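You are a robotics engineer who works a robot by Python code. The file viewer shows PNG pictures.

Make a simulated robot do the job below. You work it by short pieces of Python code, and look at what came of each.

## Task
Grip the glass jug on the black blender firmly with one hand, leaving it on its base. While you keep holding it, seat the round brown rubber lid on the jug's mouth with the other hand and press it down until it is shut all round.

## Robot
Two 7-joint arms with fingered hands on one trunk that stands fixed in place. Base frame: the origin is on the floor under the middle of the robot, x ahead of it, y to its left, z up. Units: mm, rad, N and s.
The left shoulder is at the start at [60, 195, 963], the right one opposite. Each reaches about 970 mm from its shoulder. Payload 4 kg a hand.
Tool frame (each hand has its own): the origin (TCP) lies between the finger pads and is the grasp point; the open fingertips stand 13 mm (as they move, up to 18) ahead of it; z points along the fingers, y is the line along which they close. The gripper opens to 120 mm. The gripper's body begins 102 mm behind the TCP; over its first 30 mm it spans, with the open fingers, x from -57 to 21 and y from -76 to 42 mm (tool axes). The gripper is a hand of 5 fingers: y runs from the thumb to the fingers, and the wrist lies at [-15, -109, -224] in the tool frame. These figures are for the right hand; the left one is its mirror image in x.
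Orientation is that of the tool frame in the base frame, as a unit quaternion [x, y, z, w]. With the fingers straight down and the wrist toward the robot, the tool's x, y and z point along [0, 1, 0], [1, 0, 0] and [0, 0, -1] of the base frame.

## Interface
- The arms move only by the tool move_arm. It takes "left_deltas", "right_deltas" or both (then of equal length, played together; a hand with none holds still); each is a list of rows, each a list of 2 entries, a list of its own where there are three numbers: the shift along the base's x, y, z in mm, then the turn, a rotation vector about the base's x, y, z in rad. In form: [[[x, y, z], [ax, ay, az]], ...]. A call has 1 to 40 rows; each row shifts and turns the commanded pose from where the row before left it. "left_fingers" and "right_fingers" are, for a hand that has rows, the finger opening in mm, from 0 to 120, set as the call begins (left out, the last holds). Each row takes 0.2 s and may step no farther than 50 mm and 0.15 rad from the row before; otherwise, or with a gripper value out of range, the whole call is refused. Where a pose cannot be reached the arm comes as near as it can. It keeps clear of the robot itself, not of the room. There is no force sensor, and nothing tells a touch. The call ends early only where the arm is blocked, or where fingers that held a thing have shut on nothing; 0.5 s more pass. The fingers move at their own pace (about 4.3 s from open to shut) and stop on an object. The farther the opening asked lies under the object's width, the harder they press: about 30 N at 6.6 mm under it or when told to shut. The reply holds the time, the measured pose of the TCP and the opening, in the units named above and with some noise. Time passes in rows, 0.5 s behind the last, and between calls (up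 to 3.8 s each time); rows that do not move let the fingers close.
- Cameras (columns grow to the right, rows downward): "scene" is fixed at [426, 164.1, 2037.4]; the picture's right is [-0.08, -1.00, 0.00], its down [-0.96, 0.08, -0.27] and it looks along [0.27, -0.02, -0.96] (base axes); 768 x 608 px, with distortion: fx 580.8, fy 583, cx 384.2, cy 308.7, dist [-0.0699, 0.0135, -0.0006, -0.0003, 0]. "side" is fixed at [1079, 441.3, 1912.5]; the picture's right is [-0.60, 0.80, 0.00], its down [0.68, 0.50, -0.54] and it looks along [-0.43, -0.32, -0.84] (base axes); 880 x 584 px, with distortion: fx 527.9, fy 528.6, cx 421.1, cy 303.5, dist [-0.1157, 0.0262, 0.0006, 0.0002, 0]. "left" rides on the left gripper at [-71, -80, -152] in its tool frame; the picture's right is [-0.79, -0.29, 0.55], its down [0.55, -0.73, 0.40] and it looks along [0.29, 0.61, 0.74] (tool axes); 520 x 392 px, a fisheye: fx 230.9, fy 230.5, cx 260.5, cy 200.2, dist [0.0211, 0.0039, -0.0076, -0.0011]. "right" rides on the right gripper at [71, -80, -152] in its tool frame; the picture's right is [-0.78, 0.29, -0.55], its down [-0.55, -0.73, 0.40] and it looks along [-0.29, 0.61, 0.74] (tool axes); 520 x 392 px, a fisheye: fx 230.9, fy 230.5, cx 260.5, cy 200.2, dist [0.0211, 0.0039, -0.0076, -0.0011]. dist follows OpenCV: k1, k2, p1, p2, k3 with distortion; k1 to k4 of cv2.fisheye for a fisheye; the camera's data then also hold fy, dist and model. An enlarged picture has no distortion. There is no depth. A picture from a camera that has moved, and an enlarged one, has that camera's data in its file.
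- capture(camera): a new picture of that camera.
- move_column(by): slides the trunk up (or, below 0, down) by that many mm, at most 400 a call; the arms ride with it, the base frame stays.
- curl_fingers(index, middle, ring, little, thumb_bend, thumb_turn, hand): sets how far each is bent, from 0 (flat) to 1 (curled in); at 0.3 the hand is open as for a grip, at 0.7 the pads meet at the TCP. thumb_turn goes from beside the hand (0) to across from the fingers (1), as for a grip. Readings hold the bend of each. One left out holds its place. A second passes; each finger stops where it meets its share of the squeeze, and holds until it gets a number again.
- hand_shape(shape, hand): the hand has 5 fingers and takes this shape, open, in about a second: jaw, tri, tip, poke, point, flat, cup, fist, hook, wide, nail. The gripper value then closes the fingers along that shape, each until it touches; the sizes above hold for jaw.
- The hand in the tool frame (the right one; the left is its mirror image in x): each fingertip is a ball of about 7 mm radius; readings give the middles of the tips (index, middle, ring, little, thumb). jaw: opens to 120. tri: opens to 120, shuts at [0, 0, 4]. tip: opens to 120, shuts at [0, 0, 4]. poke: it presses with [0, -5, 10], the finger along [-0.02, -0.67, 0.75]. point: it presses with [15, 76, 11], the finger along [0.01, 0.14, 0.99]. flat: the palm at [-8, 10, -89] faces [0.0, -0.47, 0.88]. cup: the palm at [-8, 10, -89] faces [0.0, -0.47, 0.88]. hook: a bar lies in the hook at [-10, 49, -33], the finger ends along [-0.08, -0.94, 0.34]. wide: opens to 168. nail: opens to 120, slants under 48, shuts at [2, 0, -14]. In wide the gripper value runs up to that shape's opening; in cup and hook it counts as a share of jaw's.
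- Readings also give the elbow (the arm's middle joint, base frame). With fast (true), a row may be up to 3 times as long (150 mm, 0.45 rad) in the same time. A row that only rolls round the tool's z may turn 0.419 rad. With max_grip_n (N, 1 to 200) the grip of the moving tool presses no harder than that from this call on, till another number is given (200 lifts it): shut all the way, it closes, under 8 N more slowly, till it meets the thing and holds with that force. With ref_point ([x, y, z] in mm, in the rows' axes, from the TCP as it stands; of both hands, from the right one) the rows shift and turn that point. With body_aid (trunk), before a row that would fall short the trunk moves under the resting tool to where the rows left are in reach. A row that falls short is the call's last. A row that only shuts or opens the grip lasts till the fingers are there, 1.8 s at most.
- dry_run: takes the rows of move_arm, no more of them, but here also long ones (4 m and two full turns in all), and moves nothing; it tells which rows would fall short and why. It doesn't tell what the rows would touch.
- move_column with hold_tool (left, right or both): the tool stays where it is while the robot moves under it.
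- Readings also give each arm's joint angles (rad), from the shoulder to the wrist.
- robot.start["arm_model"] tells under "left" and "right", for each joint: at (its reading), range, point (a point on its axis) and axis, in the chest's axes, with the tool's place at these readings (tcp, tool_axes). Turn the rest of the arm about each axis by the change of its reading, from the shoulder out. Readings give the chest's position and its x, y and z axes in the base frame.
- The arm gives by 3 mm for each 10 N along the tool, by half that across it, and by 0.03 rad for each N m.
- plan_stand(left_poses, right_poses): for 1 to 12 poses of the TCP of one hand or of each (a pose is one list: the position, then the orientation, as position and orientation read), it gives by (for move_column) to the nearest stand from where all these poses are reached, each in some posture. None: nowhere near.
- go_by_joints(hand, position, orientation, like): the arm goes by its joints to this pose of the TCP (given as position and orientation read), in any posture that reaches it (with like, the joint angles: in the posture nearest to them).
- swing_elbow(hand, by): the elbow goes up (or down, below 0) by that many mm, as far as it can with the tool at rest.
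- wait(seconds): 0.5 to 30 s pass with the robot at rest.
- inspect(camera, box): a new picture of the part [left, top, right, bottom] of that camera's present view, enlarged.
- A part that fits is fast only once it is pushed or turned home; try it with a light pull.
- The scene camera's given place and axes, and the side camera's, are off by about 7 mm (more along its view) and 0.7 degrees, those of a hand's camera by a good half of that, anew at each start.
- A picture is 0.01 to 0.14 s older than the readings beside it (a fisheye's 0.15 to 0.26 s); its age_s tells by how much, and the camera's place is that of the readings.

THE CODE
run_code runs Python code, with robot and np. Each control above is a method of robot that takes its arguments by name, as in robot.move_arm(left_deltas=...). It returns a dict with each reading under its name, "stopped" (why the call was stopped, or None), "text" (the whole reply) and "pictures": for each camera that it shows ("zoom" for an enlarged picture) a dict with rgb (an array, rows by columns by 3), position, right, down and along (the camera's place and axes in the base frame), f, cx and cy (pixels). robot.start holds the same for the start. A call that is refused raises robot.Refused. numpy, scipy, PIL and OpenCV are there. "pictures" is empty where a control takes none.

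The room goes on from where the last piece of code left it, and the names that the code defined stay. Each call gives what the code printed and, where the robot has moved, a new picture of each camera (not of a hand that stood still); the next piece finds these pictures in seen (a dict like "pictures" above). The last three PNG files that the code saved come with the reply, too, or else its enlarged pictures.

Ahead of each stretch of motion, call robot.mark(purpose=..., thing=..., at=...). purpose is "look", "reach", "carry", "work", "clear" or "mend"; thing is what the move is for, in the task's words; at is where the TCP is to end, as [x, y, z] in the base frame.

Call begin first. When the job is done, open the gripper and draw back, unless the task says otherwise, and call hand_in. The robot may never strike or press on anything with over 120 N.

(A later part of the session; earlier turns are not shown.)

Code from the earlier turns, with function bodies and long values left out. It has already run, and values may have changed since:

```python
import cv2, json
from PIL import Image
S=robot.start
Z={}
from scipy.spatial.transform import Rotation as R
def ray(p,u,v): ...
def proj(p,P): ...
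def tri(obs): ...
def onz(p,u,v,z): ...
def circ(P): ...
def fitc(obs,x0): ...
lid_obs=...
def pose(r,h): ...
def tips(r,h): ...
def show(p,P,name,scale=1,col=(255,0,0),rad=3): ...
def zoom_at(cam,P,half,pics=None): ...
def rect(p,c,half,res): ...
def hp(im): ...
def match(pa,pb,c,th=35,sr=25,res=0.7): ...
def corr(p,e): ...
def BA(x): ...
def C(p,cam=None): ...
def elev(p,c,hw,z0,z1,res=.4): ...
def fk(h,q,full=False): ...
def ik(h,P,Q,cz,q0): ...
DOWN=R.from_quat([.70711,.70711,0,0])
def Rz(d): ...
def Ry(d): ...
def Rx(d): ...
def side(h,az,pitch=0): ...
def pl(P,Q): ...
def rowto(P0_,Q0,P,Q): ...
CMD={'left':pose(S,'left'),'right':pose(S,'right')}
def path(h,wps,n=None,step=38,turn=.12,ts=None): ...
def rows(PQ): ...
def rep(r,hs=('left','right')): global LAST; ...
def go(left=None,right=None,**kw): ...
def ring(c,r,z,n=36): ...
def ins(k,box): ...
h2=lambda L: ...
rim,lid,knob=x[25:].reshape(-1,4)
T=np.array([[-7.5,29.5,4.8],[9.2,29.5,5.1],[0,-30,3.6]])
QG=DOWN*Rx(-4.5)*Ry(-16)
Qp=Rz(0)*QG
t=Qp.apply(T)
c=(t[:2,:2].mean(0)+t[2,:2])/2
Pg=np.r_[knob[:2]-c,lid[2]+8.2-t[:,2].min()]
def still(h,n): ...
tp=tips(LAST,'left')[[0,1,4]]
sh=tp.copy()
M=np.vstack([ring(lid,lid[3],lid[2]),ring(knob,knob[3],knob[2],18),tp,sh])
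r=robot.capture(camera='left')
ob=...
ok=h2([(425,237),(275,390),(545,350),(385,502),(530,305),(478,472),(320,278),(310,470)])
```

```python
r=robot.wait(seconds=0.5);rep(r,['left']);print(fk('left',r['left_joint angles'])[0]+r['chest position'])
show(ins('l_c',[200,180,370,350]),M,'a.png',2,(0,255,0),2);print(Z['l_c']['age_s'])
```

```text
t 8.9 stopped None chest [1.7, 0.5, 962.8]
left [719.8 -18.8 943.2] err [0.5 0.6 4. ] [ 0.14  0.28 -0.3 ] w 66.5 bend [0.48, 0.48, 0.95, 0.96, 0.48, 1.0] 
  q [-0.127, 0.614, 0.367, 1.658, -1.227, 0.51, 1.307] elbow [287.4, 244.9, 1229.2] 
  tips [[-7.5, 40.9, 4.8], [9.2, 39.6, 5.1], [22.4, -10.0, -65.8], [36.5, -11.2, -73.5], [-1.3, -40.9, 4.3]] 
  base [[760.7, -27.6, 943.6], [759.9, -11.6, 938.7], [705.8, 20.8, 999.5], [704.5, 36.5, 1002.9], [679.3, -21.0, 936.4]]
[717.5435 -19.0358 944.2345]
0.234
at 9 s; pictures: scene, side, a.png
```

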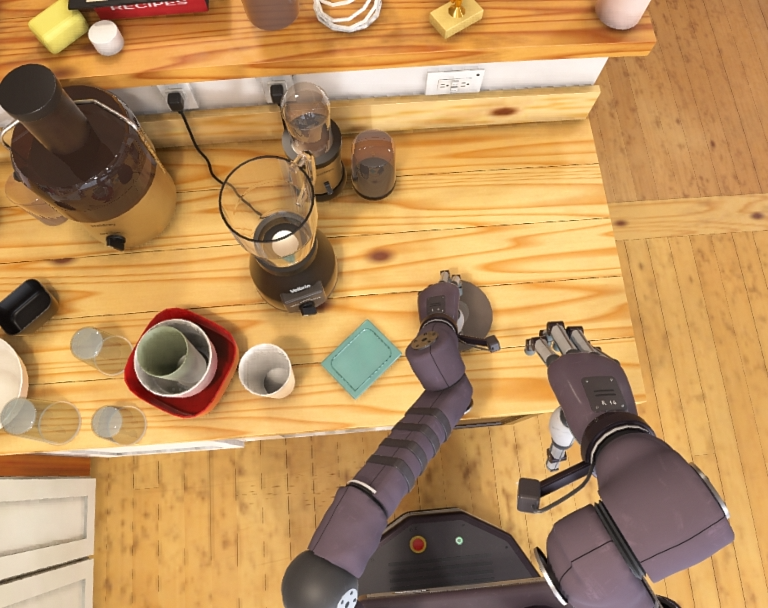

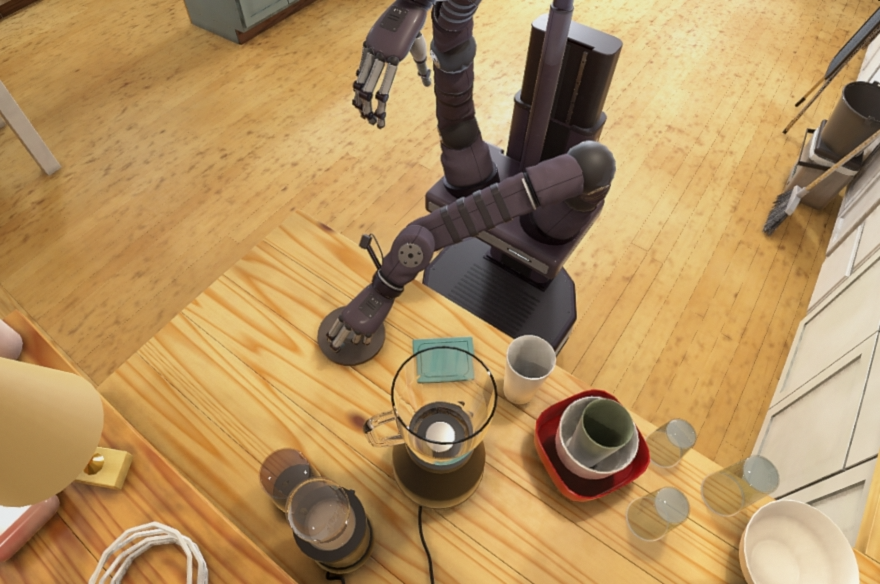

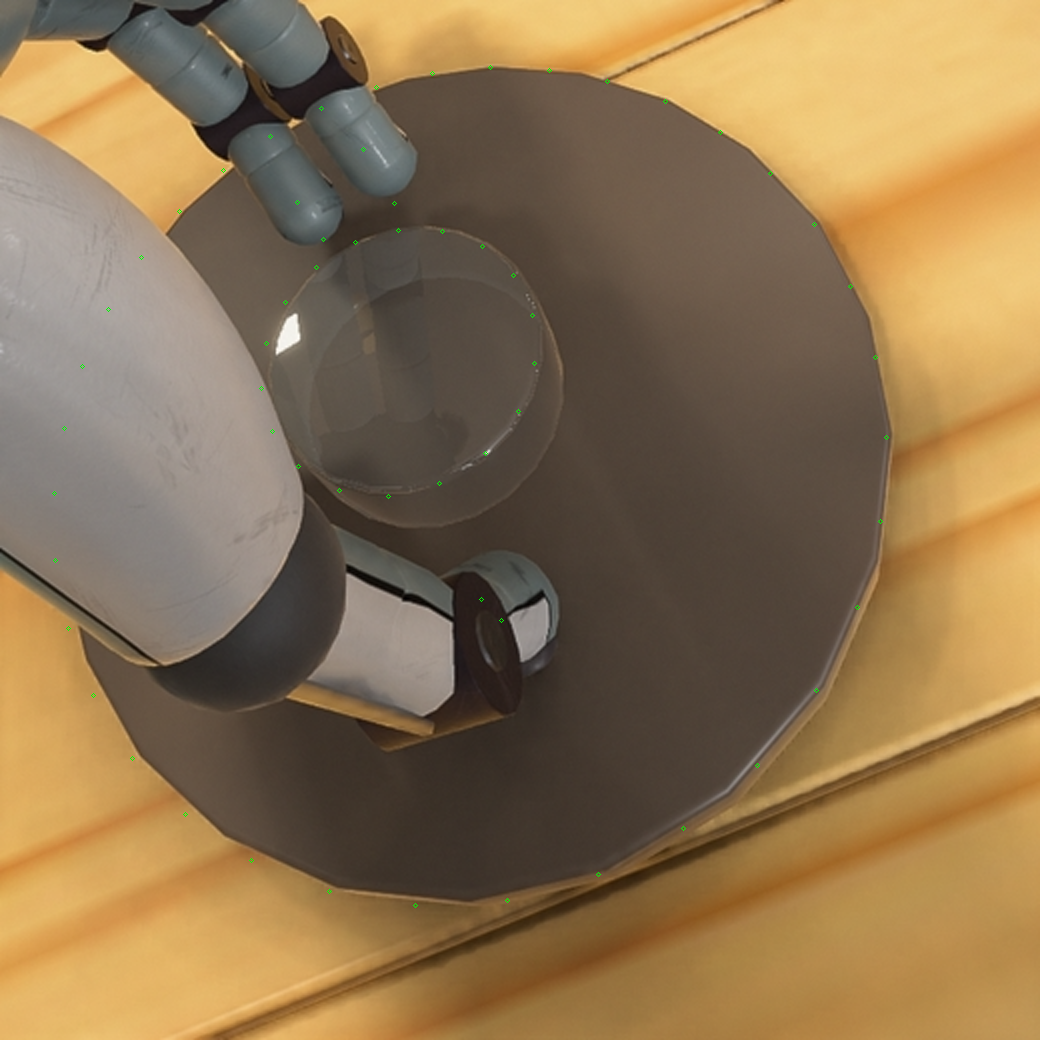

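```python
def sync(h): CMD[h]=(pose(LAST,h)[0],CMD[h][1])
def lin(h,ds,Q=None):
    P=CMD[h][0]+np.vstack([[0,0,0],np.cumsum(ds,0)]);return (P,R.concatenate([CMD[h][1]]*len(P)))
sync('left')
r=go(left=lin('left',[[0,-.3,-3.2]]+[[0,0,0]]*7),left_fingers=0)
tp=tips(LAST,'left')[[0,1,4]]
M=np.vstack([ring(lid,lid[3],lid[2]),ring(knob,knob[3],knob[2],18),tp])
show(ins('l_d',[200,180,370,350]),M,'a.png',2,(0,255,0),2)
show(ins('d_d',[310,300,390,370]),M,'b.png',1,(0,255,0),2)
```

```text
t 11.1 stopped None chest [1.5, 0.5, 962.8]
left [718.  -18.5 939.9] err [-1.8  0.6 -0.1] [-0.02  0.18  0.12] w 40.0 bend [0.56, 0.57, 0.98, 0.99, 0.57, 1.0] 
  q [-0.133, 0.614, 0.356, 1.665, -1.237, 0.503, 1.328] elbow [288.1, 243.1, 1229.7] 
  tips [[-10.0, 28.0, 4.9], [8.7, 27.9, 4.5], [24.0, -10.0, -72.1], [37.0, -10.6, -77.5], [-2.3, -26.1, 3.6]] 
  base [[746.1, -29.4, 940.1], [746.3, -11.3, 935.3], [703.2, 24.4, 1001.6], [702.5, 38.4, 1003.2], [692.2, -21.8, 935.1]]
right [ 488.5  -39.4 1367.8] err [0.5 0.1 1.6] [-0.16  0.    0.  ] w 119.6 bend [0.3, 0.3, 0.3, 0.3, 0.3, 0.97] 
  q [-0.86, 0.536, 0.211, 0.476, -0.883, 1.885, 0.52] elbow [192.3, -139.6, 1285.4] 
  tips [[6.6, 66.5, 5.5], [-10.8, 67.2, 5.1], [-27.5, 68.6, 0.0], [-42.5, 68.8, -18.5], [0.0, -66.9, 2.2]] 
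  base [[555.0, -32.8, 1362.2], [555.7, -50.2, 1362.6], [557.1, -66.9, 1367.7], [557.3, -81.9, 1386.3], [421.6, -39.4, 1365.7]]
at 11 s; pictures: scene, left, side, a.png, b.png
```

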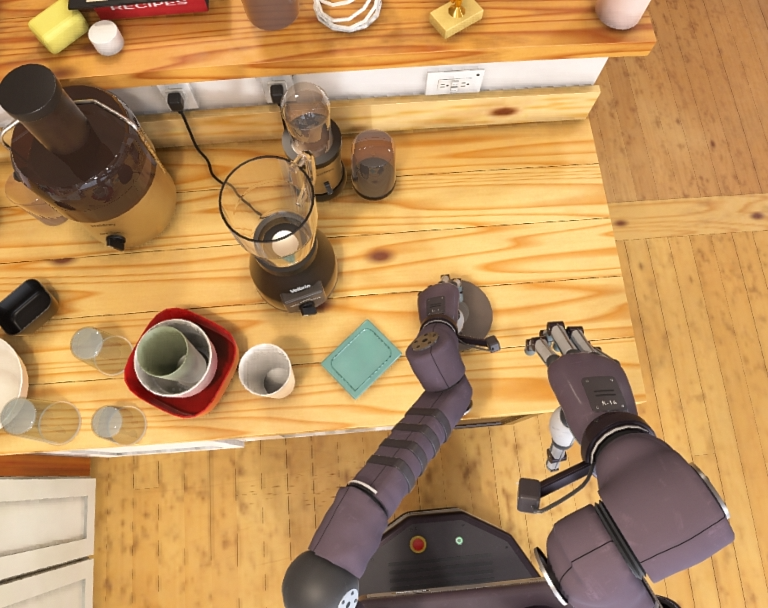

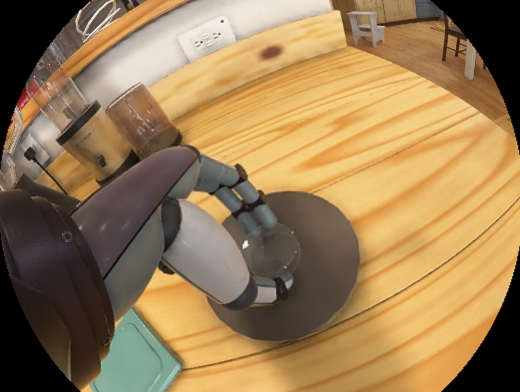

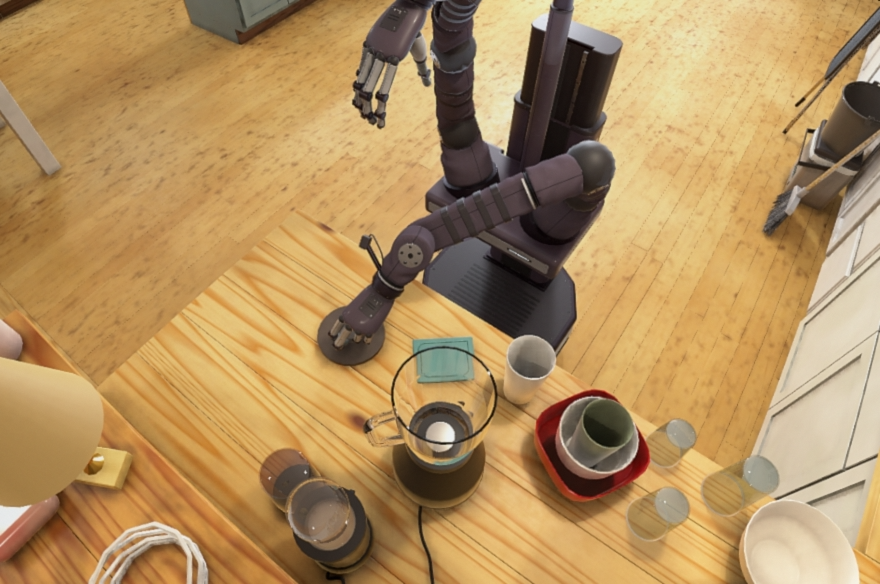

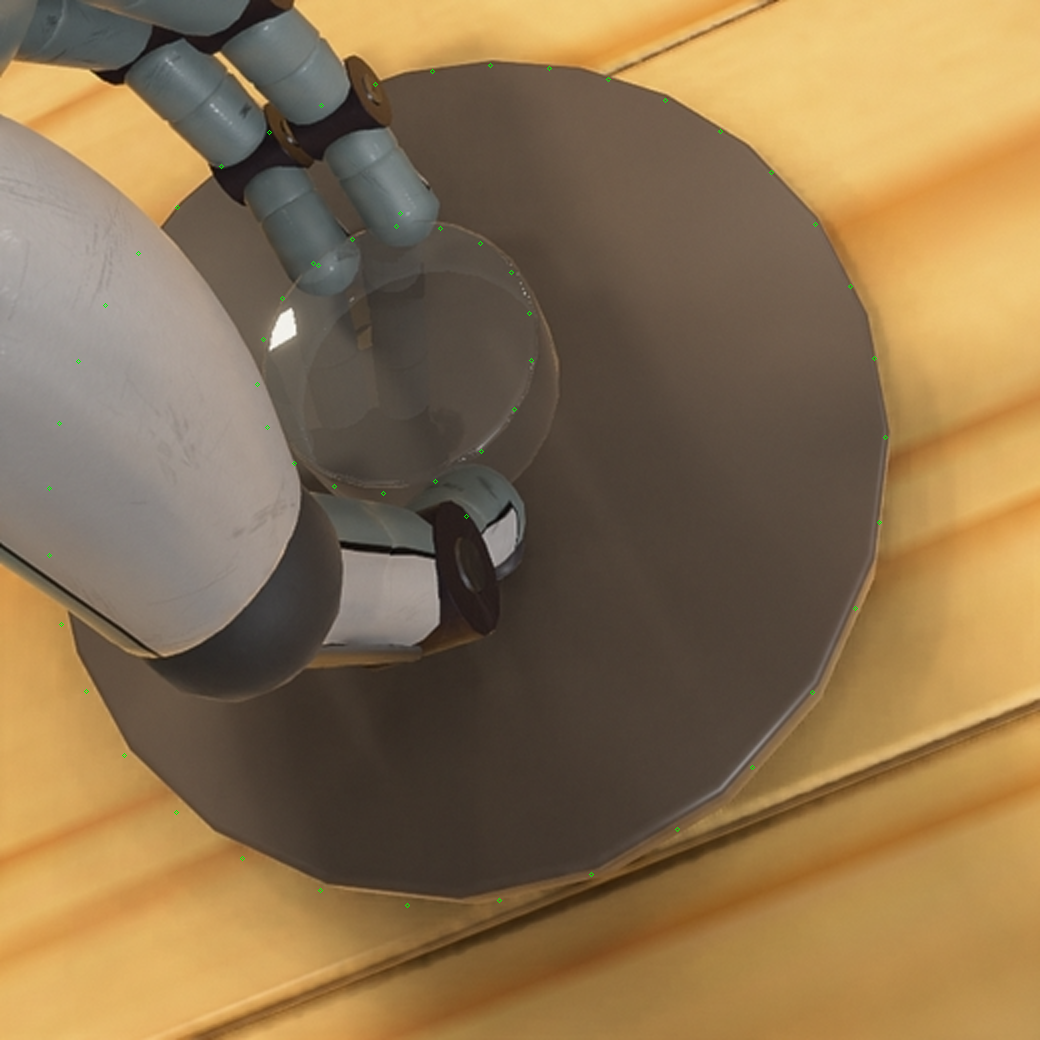

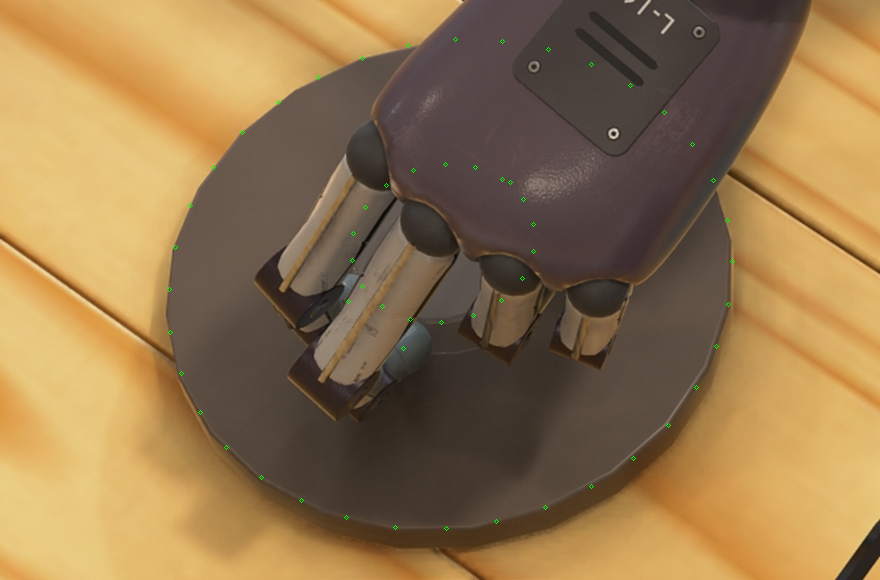

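```python
GRIP0=LAST
robot.mark(purpose='carry',thing='round brown rubber lid',at=[718,-19,1145])
r=robot.move_column(by=205)
for h in CMD: CMD[h]=(CMD[h][0]+[0,0,205],CMD[h][1])
rep(r);print(r['trunk travel left (down, up)'])
dz=pose(r,'left')[0]-pose(GRIP0,'left')[0]
show(ins('l_e',[200,180,370,350]),M+dz,'a.png',2,(0,255,0),2)
```

```text
t 12.8 stopped the held thing left the tool; the commanded pose is now the measured one chest [2.8, 2.2, 1040.6]
left [ 721.   -17.5 1016.6] err [   1.2    1.6 -128.4] [-0.12  0.11  0.2 ] w 10.7 bend [0.7, 0.71, 1.0, 1.0, 0.74, 1.0] 
  q [-0.113, 0.618, 0.38, 1.667, -1.264, 0.513, 1.342] elbow [290.6, 246.0, 1303.7] 
  tips [[-8.2, 9.5, 2.1], [8.3, 6.1, -0.6], [23.6, -6.2, -78.2], [38.2, -7.0, -84.1], [-1.7, 1.5, -2.0]] 
  base [[730.5, -25.9, 1017.6], [727.2, -9.3, 1015.3], [709.4, 26.8, 1084.5], [708.4, 42.5, 1086.0], [722.3, -18.6, 1019.1]]
right [ 490.7  -36.5 1445.8] err [   2.7    3.  -125.4] [0. 0. 0.] w 119.7 bend [0.3, 0.3, 0.3, 0.3, 0.3, 0.97] 
  q [-0.878, 0.661, 0.314, 0.23, -1.031, 1.967, 0.428] elbow [205.9, -99.5, 1346.8] 
  tips [[6.6, 66.5, 5.5], [-10.8, 67.2, 5.1], [-27.5, 68.6, 0.0], [-42.5, 68.8, -18.5], [0.0, -66.9, 2.2]] 
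  base [[557.2, -29.9, 1440.2], [557.9, -47.3, 1440.6], [559.3, -64.0, 1445.7], [559.5, -79.0, 1464.1], [423.8, -36.5, 1443.7]]
[-459.0, 131.0]
at 13 s; pictures: scene, right, left, side, a.png
```

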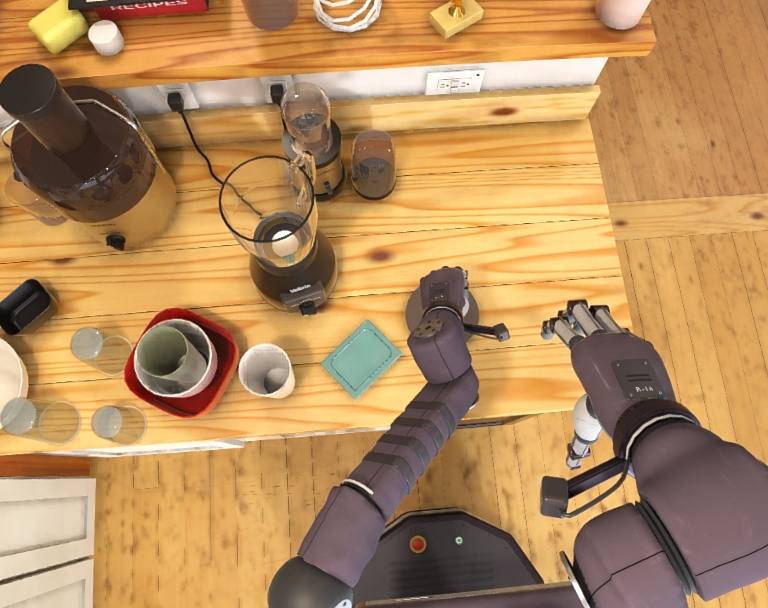

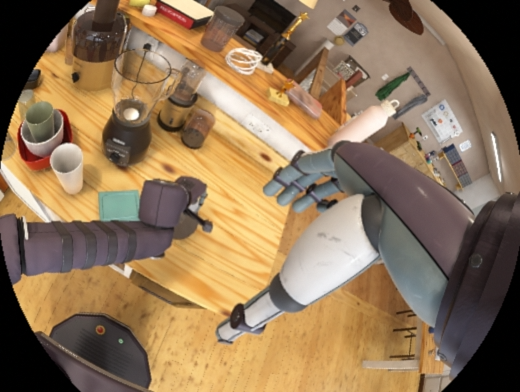

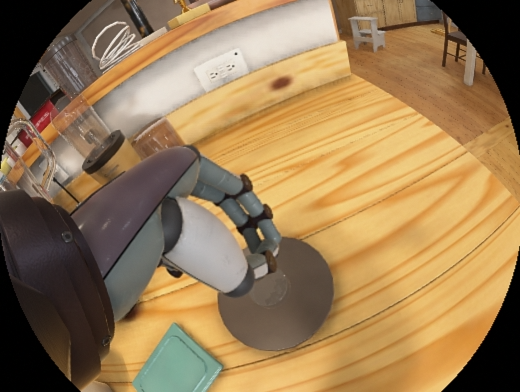

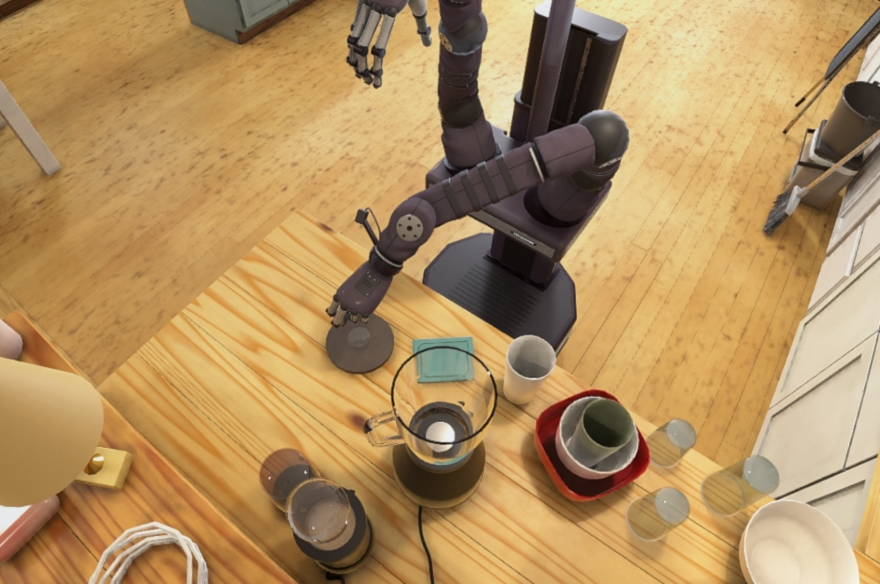

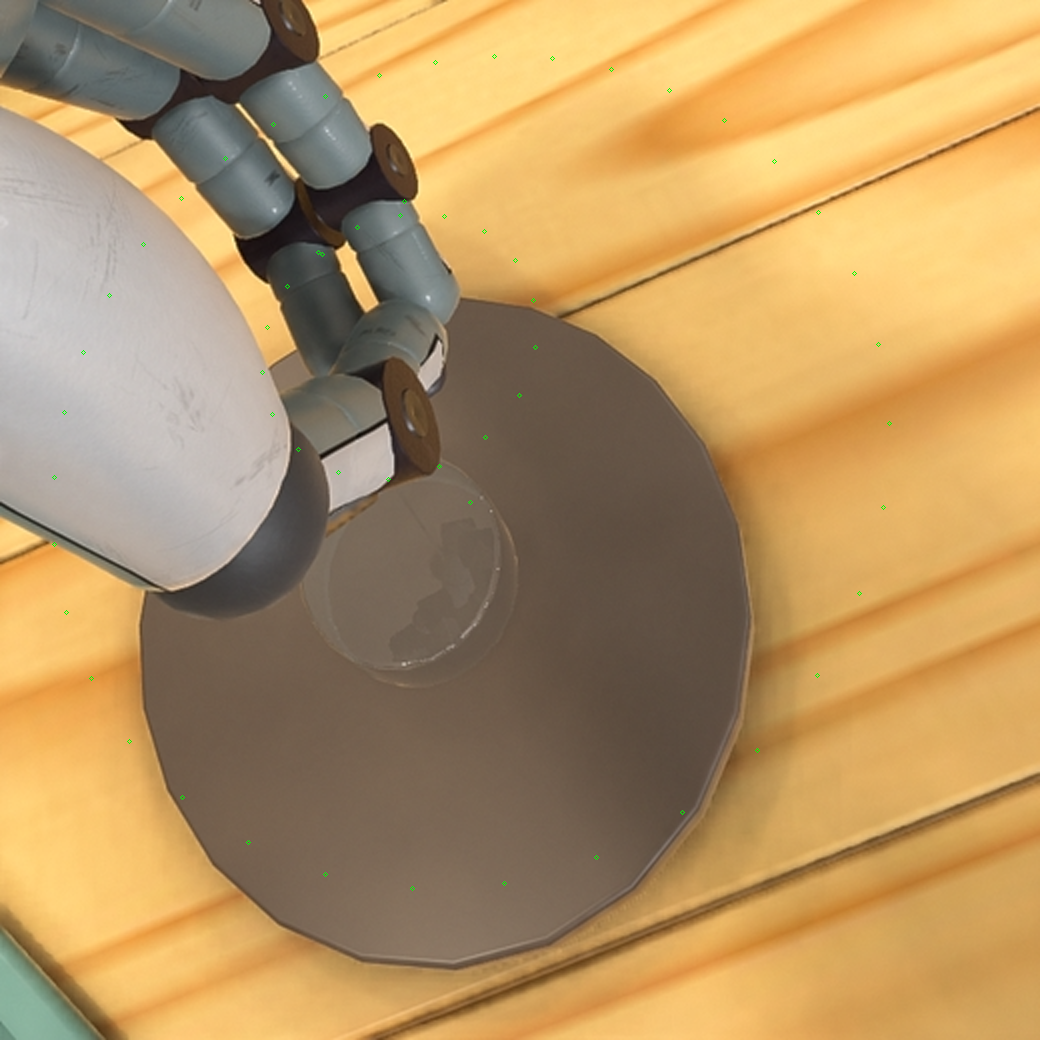

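```python
robot.mark(purpose='mend',thing='round brown rubber lid',at=[722,-3,938])
robot.hand_shape(shape='jaw',hand='left')
r=robot.move_column(by=131,hold_tool='both')
for h in CMD: CMD[h]=pose(r,h)
rep(r);print(r['trunk travel left (down, up)'])
Image.fromarray(cv2.resize(ins('l_f',[205,220,350,365])['rgb'],None,fx=2,fy=2,interpolation=cv2.INTER_CUBIC)).save('a.png')
Image.fromarray(ins('d_f',[318,305,400,380])['rgb']).save('b.png')
```

```text
t 15.1 stopped None chest [1.8, 0.1, 1044.9]
left [ 718.5  -19.1 1018.5] err [0. 0. 0.] [0. 0. 0.] w 120.2 bend [0.3, 0.3, 0.3, 0.3, 0.3, 0.97] 
  q [-0.115, 0.62, 0.375, 1.672, -1.276, 0.504, 1.356] elbow [289.5, 248.9, 1307.1] 
  tips [[-6.1, 66.8, 4.4], [11.1, 67.1, 5.3], [25.9, 67.1, 0.1], [44.5, 68.6, -18.8], [0.4, -66.8, 0.5]] 
  base [[785.3, -26.0, 1021.4], [786.0, -9.7, 1015.8], [785.9, 6.0, 1016.7], [786.3, 29.1, 1029.8], [652.0, -19.0, 1012.5]]
right [ 488.   -39.5 1445.4] err [0. 0. 0.] [0. 0. 0.] w 119.7 bend [0.3, 0.3, 0.3, 0.3, 0.3, 0.97] 
  q [-0.915, 0.733, 0.251, 0.086, -1.025, 1.995, 0.36] elbow [212.2, -76.1, 1340.4] 
  tips [[6.6, 66.5, 5.5], [-10.8, 67.2, 5.1], [-27.5, 68.6, 0.0], [-42.5, 68.8, -18.5], [0.0, -66.9, 2.2]] 
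  base [[554.5, -33.0, 1440.2], [555.2, -50.4, 1440.6], [556.6, -67.1, 1445.7], [556.7, -82.1, 1464.1], [421.1, -39.4, 1442.9]]
[-467.0, 123.0]
at 15 s; pictures: scene, left, side, a.png, b.png
```

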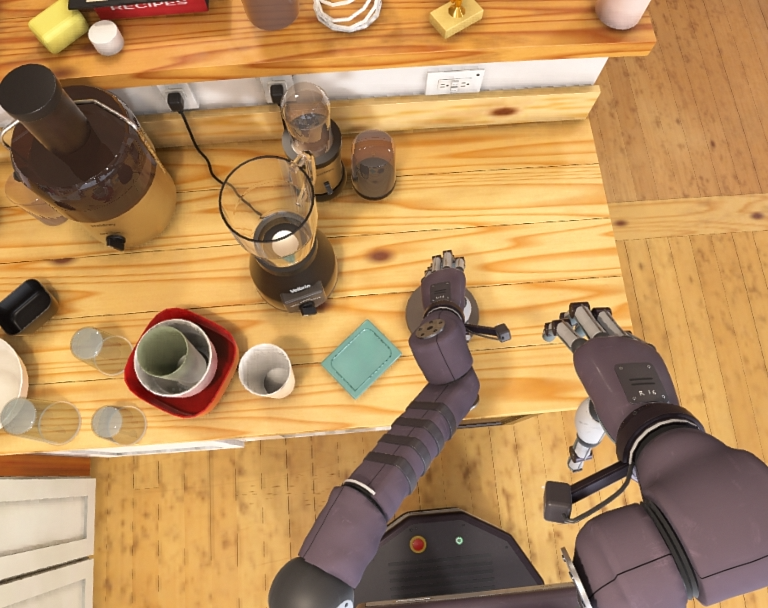

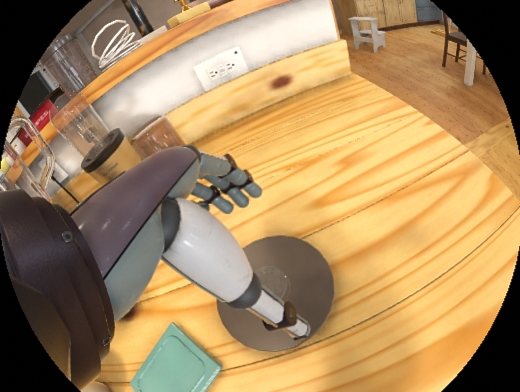

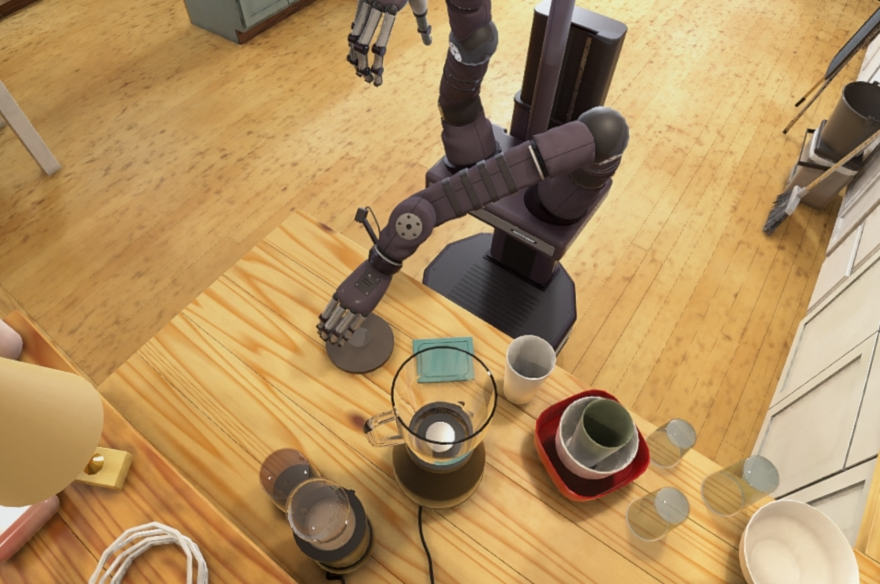

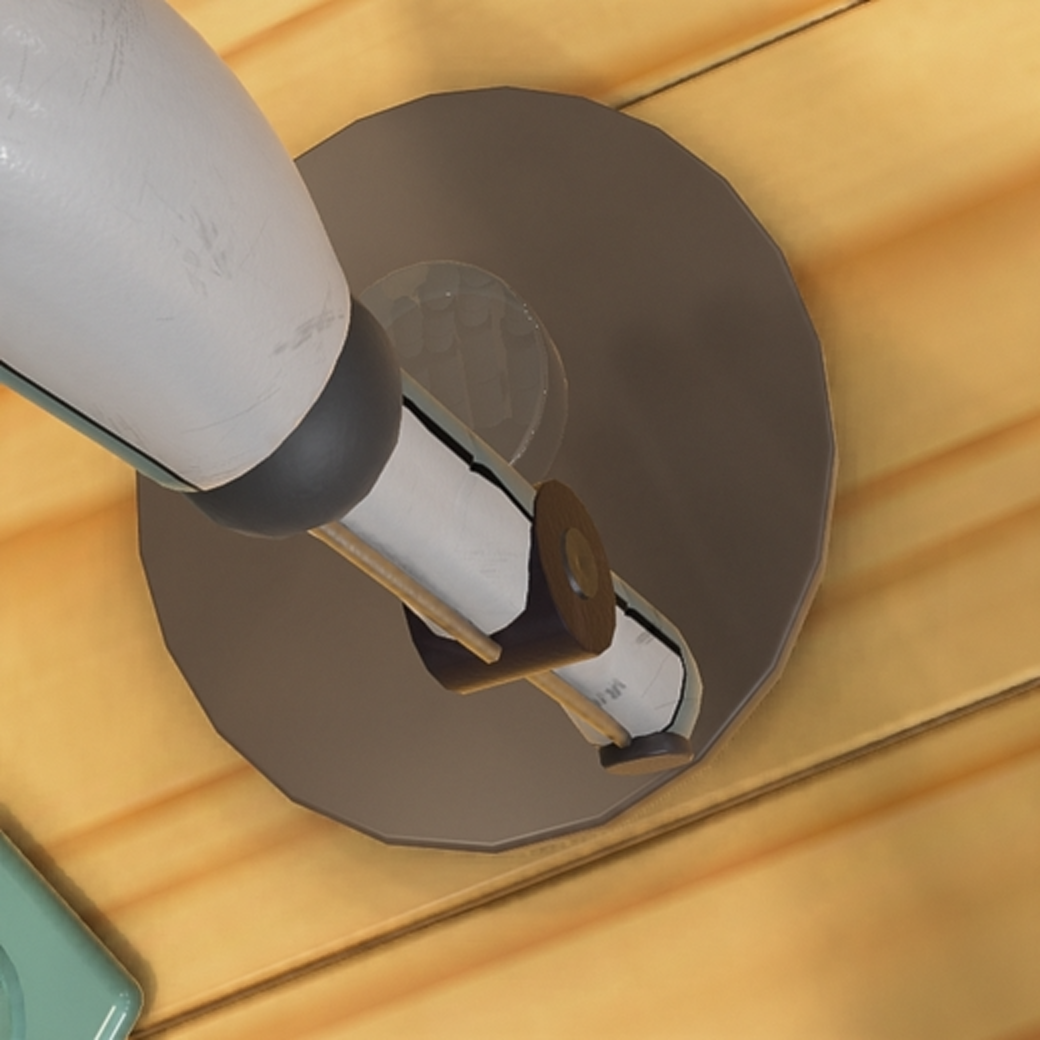

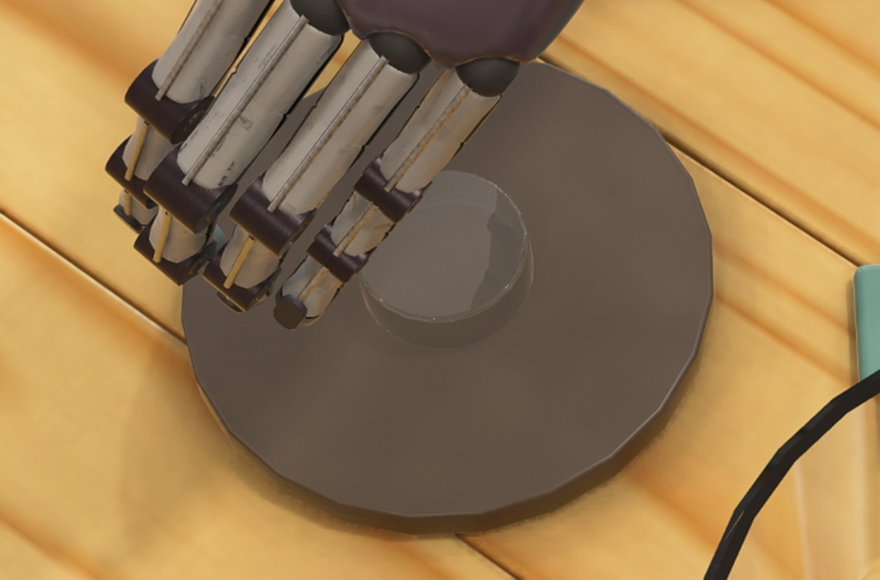

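```python
print([l for l in LAST['text'].split('\n') if not l.startswith(('left_','right_'))])
lf=h2([(505,86),(428,94),(358,120),(586,97),(660,129),(728,182),(784,256),(821,346),(836,452),(822,563),(779,667),(607,820),(495,846),(387,839),(295,800),(217,732),(166,645),(140,547)])
df=[(606,91),(657,127),(693,180),(712,238),(711,297),(696,357),(664,412),(614,461),(551,495),(480,514),(407,515),(336,503),(276,475),(228,431),(196,378),(181,320)]
for z in (923,925,927): print(z,np.round(circ([onz(C(Z['l_f']),u,v,z) for u,v in lf]),2),np.round(circ([onz(C(Z['d_f']),u,v,z) for u,v in df]),2))
print('knob top',np.round(circ([onz(C(Z['d_f']),u,v,943) for u,v in [(450,169),(527,240),(435,320),(359,255),(498,190),(500,294),(385,302)]]),2))
print('knob foot',np.round(circ([onz(C(Z['d_f']),u,v,925.2) for u,v in [(533,272),(445,350),(366,298),(505,326),(395,335)]]),2))
```

```text
['clock: 15.1', 'right hand out of reach, approached as far as the arm can: row 1', 'trunk travel left (down, up): [-467.0, 123.0]', 'chest position: [1.8, 0.1, 1044.9]', 'chest axes: [[1.0, 0.0, -0.002], [0.0, 1.0, -0.0004], [0.002, 0.0004, 1.0]]']
923 [724.18   7.4   74.06   0.29] [721.38   6.13  73.96   0.4 ]
925 [723.41   7.02  73.49   0.28] [722.1    7.01  73.81   0.4 ]
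927 [722.64   6.63  72.92   0.28] [722.82   7.88  73.66   0.4 ]
knob top [721.77   6.84  23.08   0.47]
knob foot [721.49   6.53  23.44   0.15]
at 15 s; pictures: none, as the robot has not moved
```

```python
lid[:2]=knob[:2]=[722.7,7.0]
QG=DOWN*Rx(-4.0)*Ry(-16);Qp=QG
TJ=np.array([[-6.2,25,4.9],[10.8,29,5.0],[27,24,0.1],[43,15,-15],[0,-28,3.6]])
t=Qp.apply(TJ);print(t.round(1))
c=Qp.apply([8,-.5,3])[:2]
Pg=np.r_[knob[:2]-c,933.6-t[:,2].min()];print(Pg)
r=go(left=path('left',[(Pg+[0,-3,32],Qp),(Pg+[0,0,1.],Qp)],n=11,ts=[0,.55,1]),left_fingers=62)
tp=tips(LAST,'left')
M=np.vstack([ring(lid,lid[3],lid[2]),ring(knob,knob[3],knob[2],18),tp])
show(ins('l_g',[180,180,360,360]),M,'a.png',2,(0,255,0),2)
```

```text
[[ 25.1  -7.3  -1.3]
 [ 29.5   9.   -5.7]
 [ 24.5  25.9  -5.8]
 [ 14.8  45.5   3.6]
 [-27.7  -1.   -5.4]]
[722.8438   0.1368 939.4458]
t 17.6 stopped None chest [1.7, 0.1, 1045.0]
left [722.7   0.5 941.3] err [-0.1  0.4  0.9] [0.14 0.   0.08] w 64.1 bend [0.49, 0.5, 0.49, 0.49, 0.48, 1.0] 
  q [-0.122, 0.677, 0.204, 1.758, -1.546, 0.325, 1.616] elbow [308.4, 244.8, 1295.8] 
  tips [[-6.2, 37.9, 4.3], [10.8, 37.8, 3.5], [27.2, 39.0, 0.0], [42.4, 41.5, -14.9], [-0.7, -38.9, 3.3]] 
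  base [[760.7, -6.6, 941.5], [760.8, 10.0, 937.6], [762.1, 26.7, 936.6], [763.9, 45.4, 946.9], [684.1, -1.1, 935.6]]
right [ 487.8  -39.7 1445.6] err [-0.2 -0.2  0.2] [0. 0. 0.] w 119.7 bend [0.3, 0.3, 0.3, 0.3, 0.3, 0.97] 
  q [-0.913, 0.731, 0.253, 0.087, -1.026, 1.995, 0.361] elbow [212.2, -76.1, 1340.4] 
  tips [[6.6, 66.5, 5.5], [-10.8, 67.2, 5.1], [-27.5, 68.6, 0.0], [-42.5, 68.8, -18.5], [0.0, -66.9, 2.2]] 
  base [[554.3, -33.2, 1440.4], [555.0, -50.6, 1440.8], [556.4, -67.3, 1445.9], [556.5, -82.3, 1464.3], [420.9, -39.6, 1443.1]]
at 18 s; pictures: scene, left, side, a.png
```

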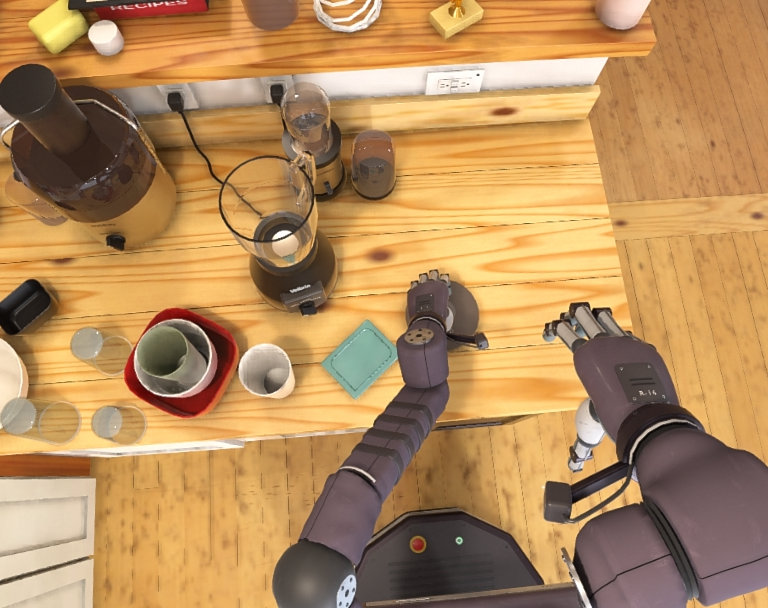

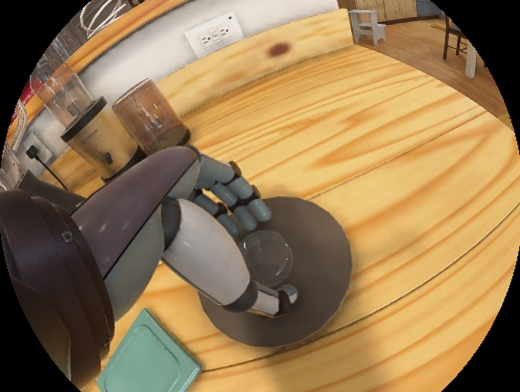

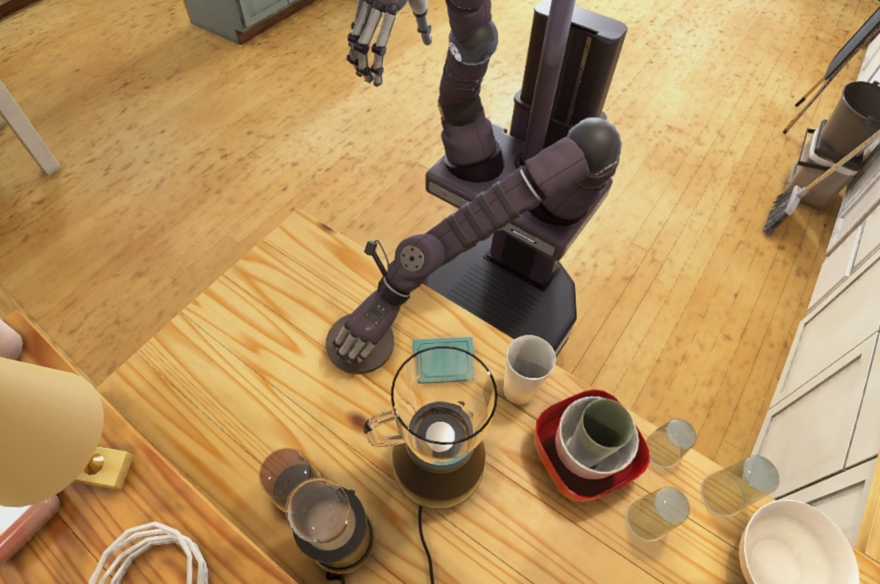

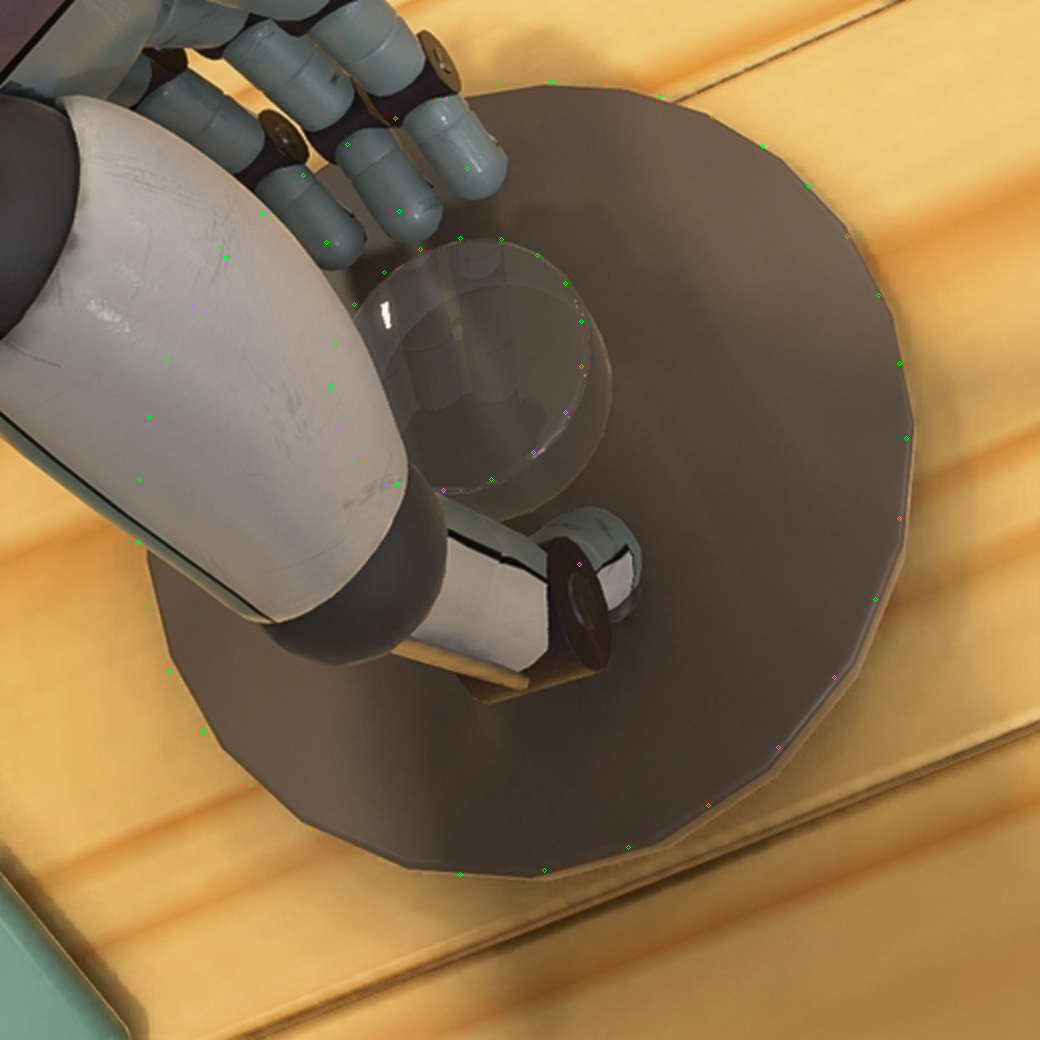

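```python
sync('left')
r=go(left=lin('left',[[0,0,-3.3]]+[[0,0,0]]*8),left_fingers=0,max_grip_n=10)
tp=tips(LAST,'left')
M=np.vstack([ring(lid,lid[3],lid[2]),ring(knob,knob[3],knob[2],18),tp])
show(ins('l_h',[180,180,360,360]),M,'a.png',2,(0,255,0),2)
show(ins('d_h',[318,305,400,380]),M,'b.png',1,(0,255,0),2)
```

```text
t 19.9 stopped None chest [1.6, 0.6, 1044.6]
left [722.6  -0.6 940.1] err [-0.1 -1.1  2.1] [0.04 0.09 0.14] w 40.1 bend [0.58, 0.55, 0.6, 0.6, 0.56, 1.0] 
  q [-0.122, 0.681, 0.204, 1.756, -1.543, 0.325, 1.614] elbow [307.4, 243.4, 1295.1] 
  tips [[-5.7, 24.9, 3.9], [10.7, 29.3, 4.7], [26.6, 22.6, 0.2], [42.9, 24.6, -14.4], [-1.7, -27.4, 2.7]] 
  base [[747.6, -7.1, 939.6], [752.3, 8.5, 934.7], [745.6, 25.0, 934.2], [746.9, 44.7, 943.8], [695.4, -3.0, 936.1]]
right [ 487.   -40.2 1445.3] err [-1.  -0.7 -0.1] [0. 0. 0.] w 119.7 bend [0.3, 0.3, 0.3, 0.3, 0.3, 0.97] 
  q [-0.911, 0.731, 0.253, 0.091, -1.025, 1.993, 0.361] elbow [213.3, -74.3, 1337.9] 
  tips [[6.6, 66.5, 5.5], [-10.8, 67.2, 5.1], [-27.5, 68.6, 0.0], [-42.5, 68.8, -18.5], [0.0, -66.9, 2.2]] 
  base [[553.5, -33.7, 1440.1], [554.2, -51.1, 1440.5], [555.6, -67.8, 1445.6], [555.7, -82.8, 1464.0], [420.1, -40.1, 1442.8]]
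at 20 s; pictures: scene, left, side, a.png, b.png
```

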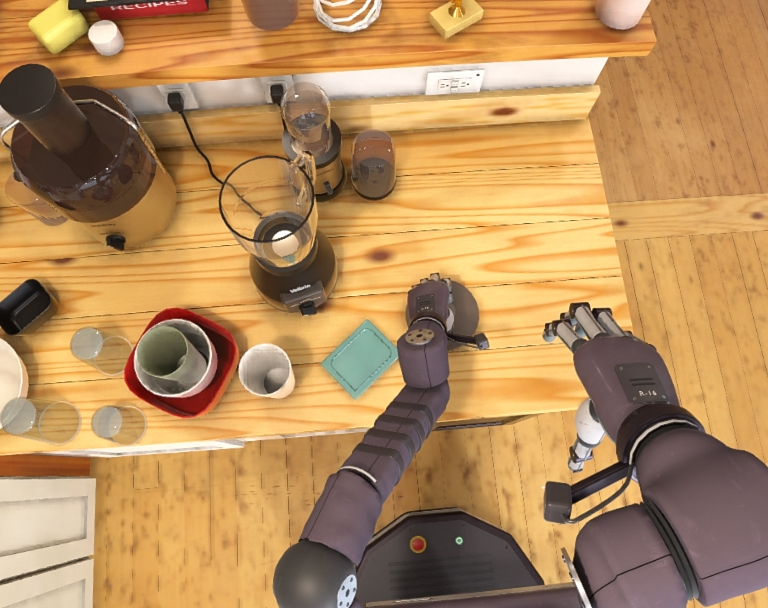

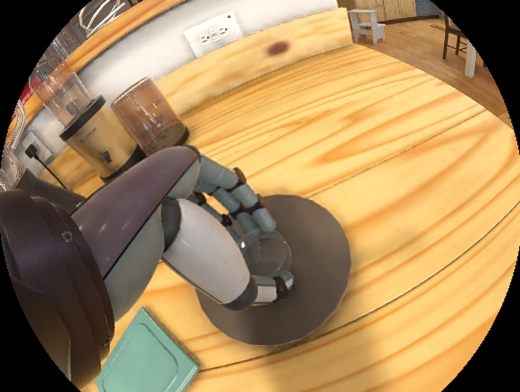

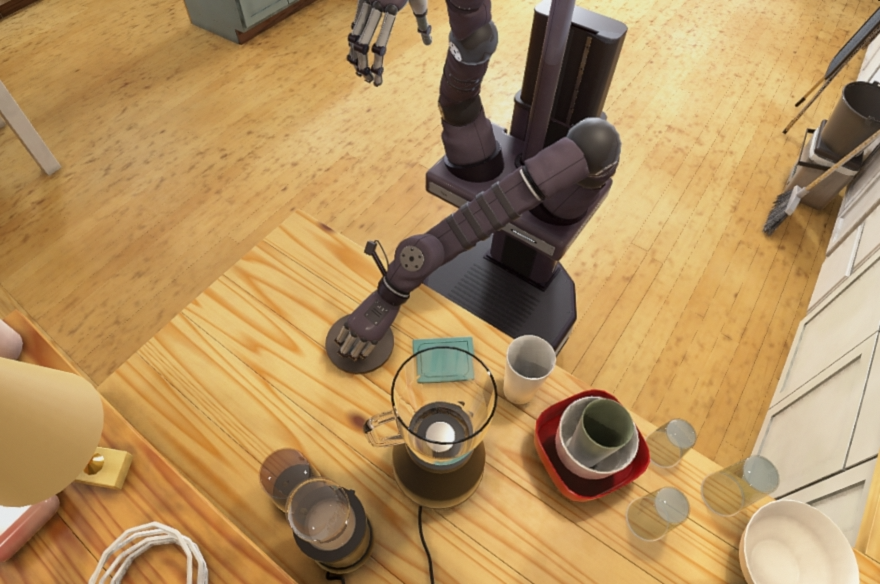

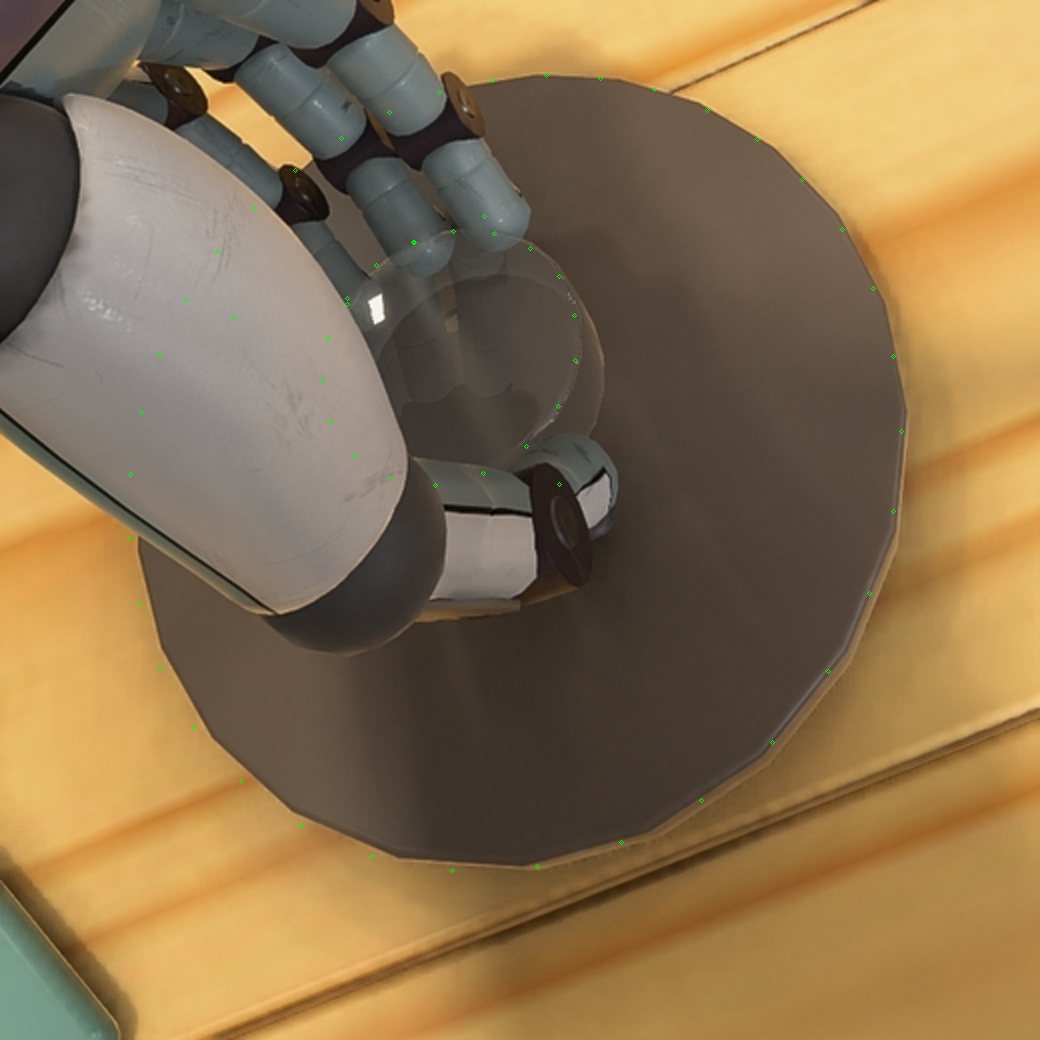

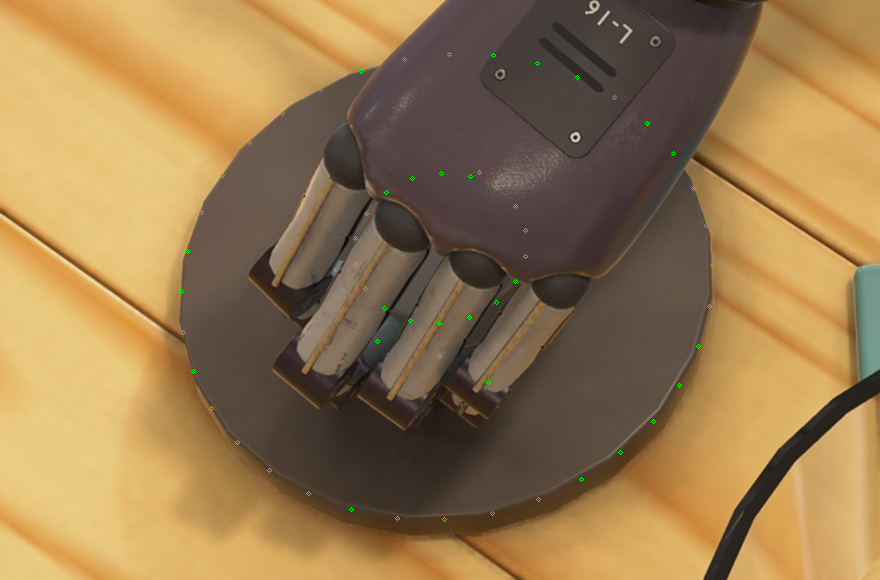

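```python
GRIP0=LAST;sync('left')
p0,q0=pose(GRIP0,'left')
LIDT=q0.inv().apply(np.array([723.3,7.2,925.2])-p0);LIDN=q0.inv().apply([0,0,1.])
MT=q0.inv().apply(M-p0)
robot.mark(purpose='carry',thing='round brown rubber lid',at=[740,360,1330])
r=go(left=lin('left',[[0,0,2],[0,0,3],[0,0,4],[0,0,6],[0,0,6],[0,0,0]]))
p1,q1=pose(r,'left')
show(ins('l_i',[180,180,360,360]),q1.apply(MT)+p1,'a.png',2,(0,255,0),2)
```

```text
t 21.6 stopped None chest [1.6, 0.4, 1044.7]
left [722.5   0.7 959.3] err [-0.1  1.3 -1.8] [0.13 0.02 0.24] w 39.7 bend [0.59, 0.55, 0.6, 0.61, 0.57, 1.0] 
  q [-0.119, 0.656, 0.237, 1.744, -1.454, 0.356, 1.525] elbow [299.3, 246.3, 1299.9] 
  tips [[-5.7, 24.9, 3.9], [10.7, 29.3, 4.7], [27.9, 22.9, 1.0], [42.2, 23.6, -14.6], [-0.9, -26.9, 3.3]] 
  base [[747.5, -5.7, 958.8], [752.2, 9.8, 953.9], [745.8, 27.4, 952.3], [745.7, 45.4, 963.4], [695.9, -1.2, 954.5]]
right [ 487.4  -40.2 1445.4] err [-0.6 -0.7  0. ] [0. 0. 0.] w 119.7 bend [0.3, 0.3, 0.3, 0.3, 0.3, 0.97] 
  q [-0.913, 0.731, 0.253, 0.089, -1.026, 1.995, 0.361] elbow [215.8, -77.7, 1340.4] 
  tips [[6.6, 66.5, 5.5], [-10.8, 67.2, 5.1], [-27.5, 68.6, 0.0], [-42.5, 68.8, -18.5], [0.0, -66.9, 2.2]] 
  base [[553.9, -33.7, 1440.2], [554.6, -51.1, 1440.6], [556.0, -67.8, 1445.7], [556.1, -82.8, 1464.1], [420.5, -40.1, 1442.9]]
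at 22 s; pictures: scene, left, side, a.png
```

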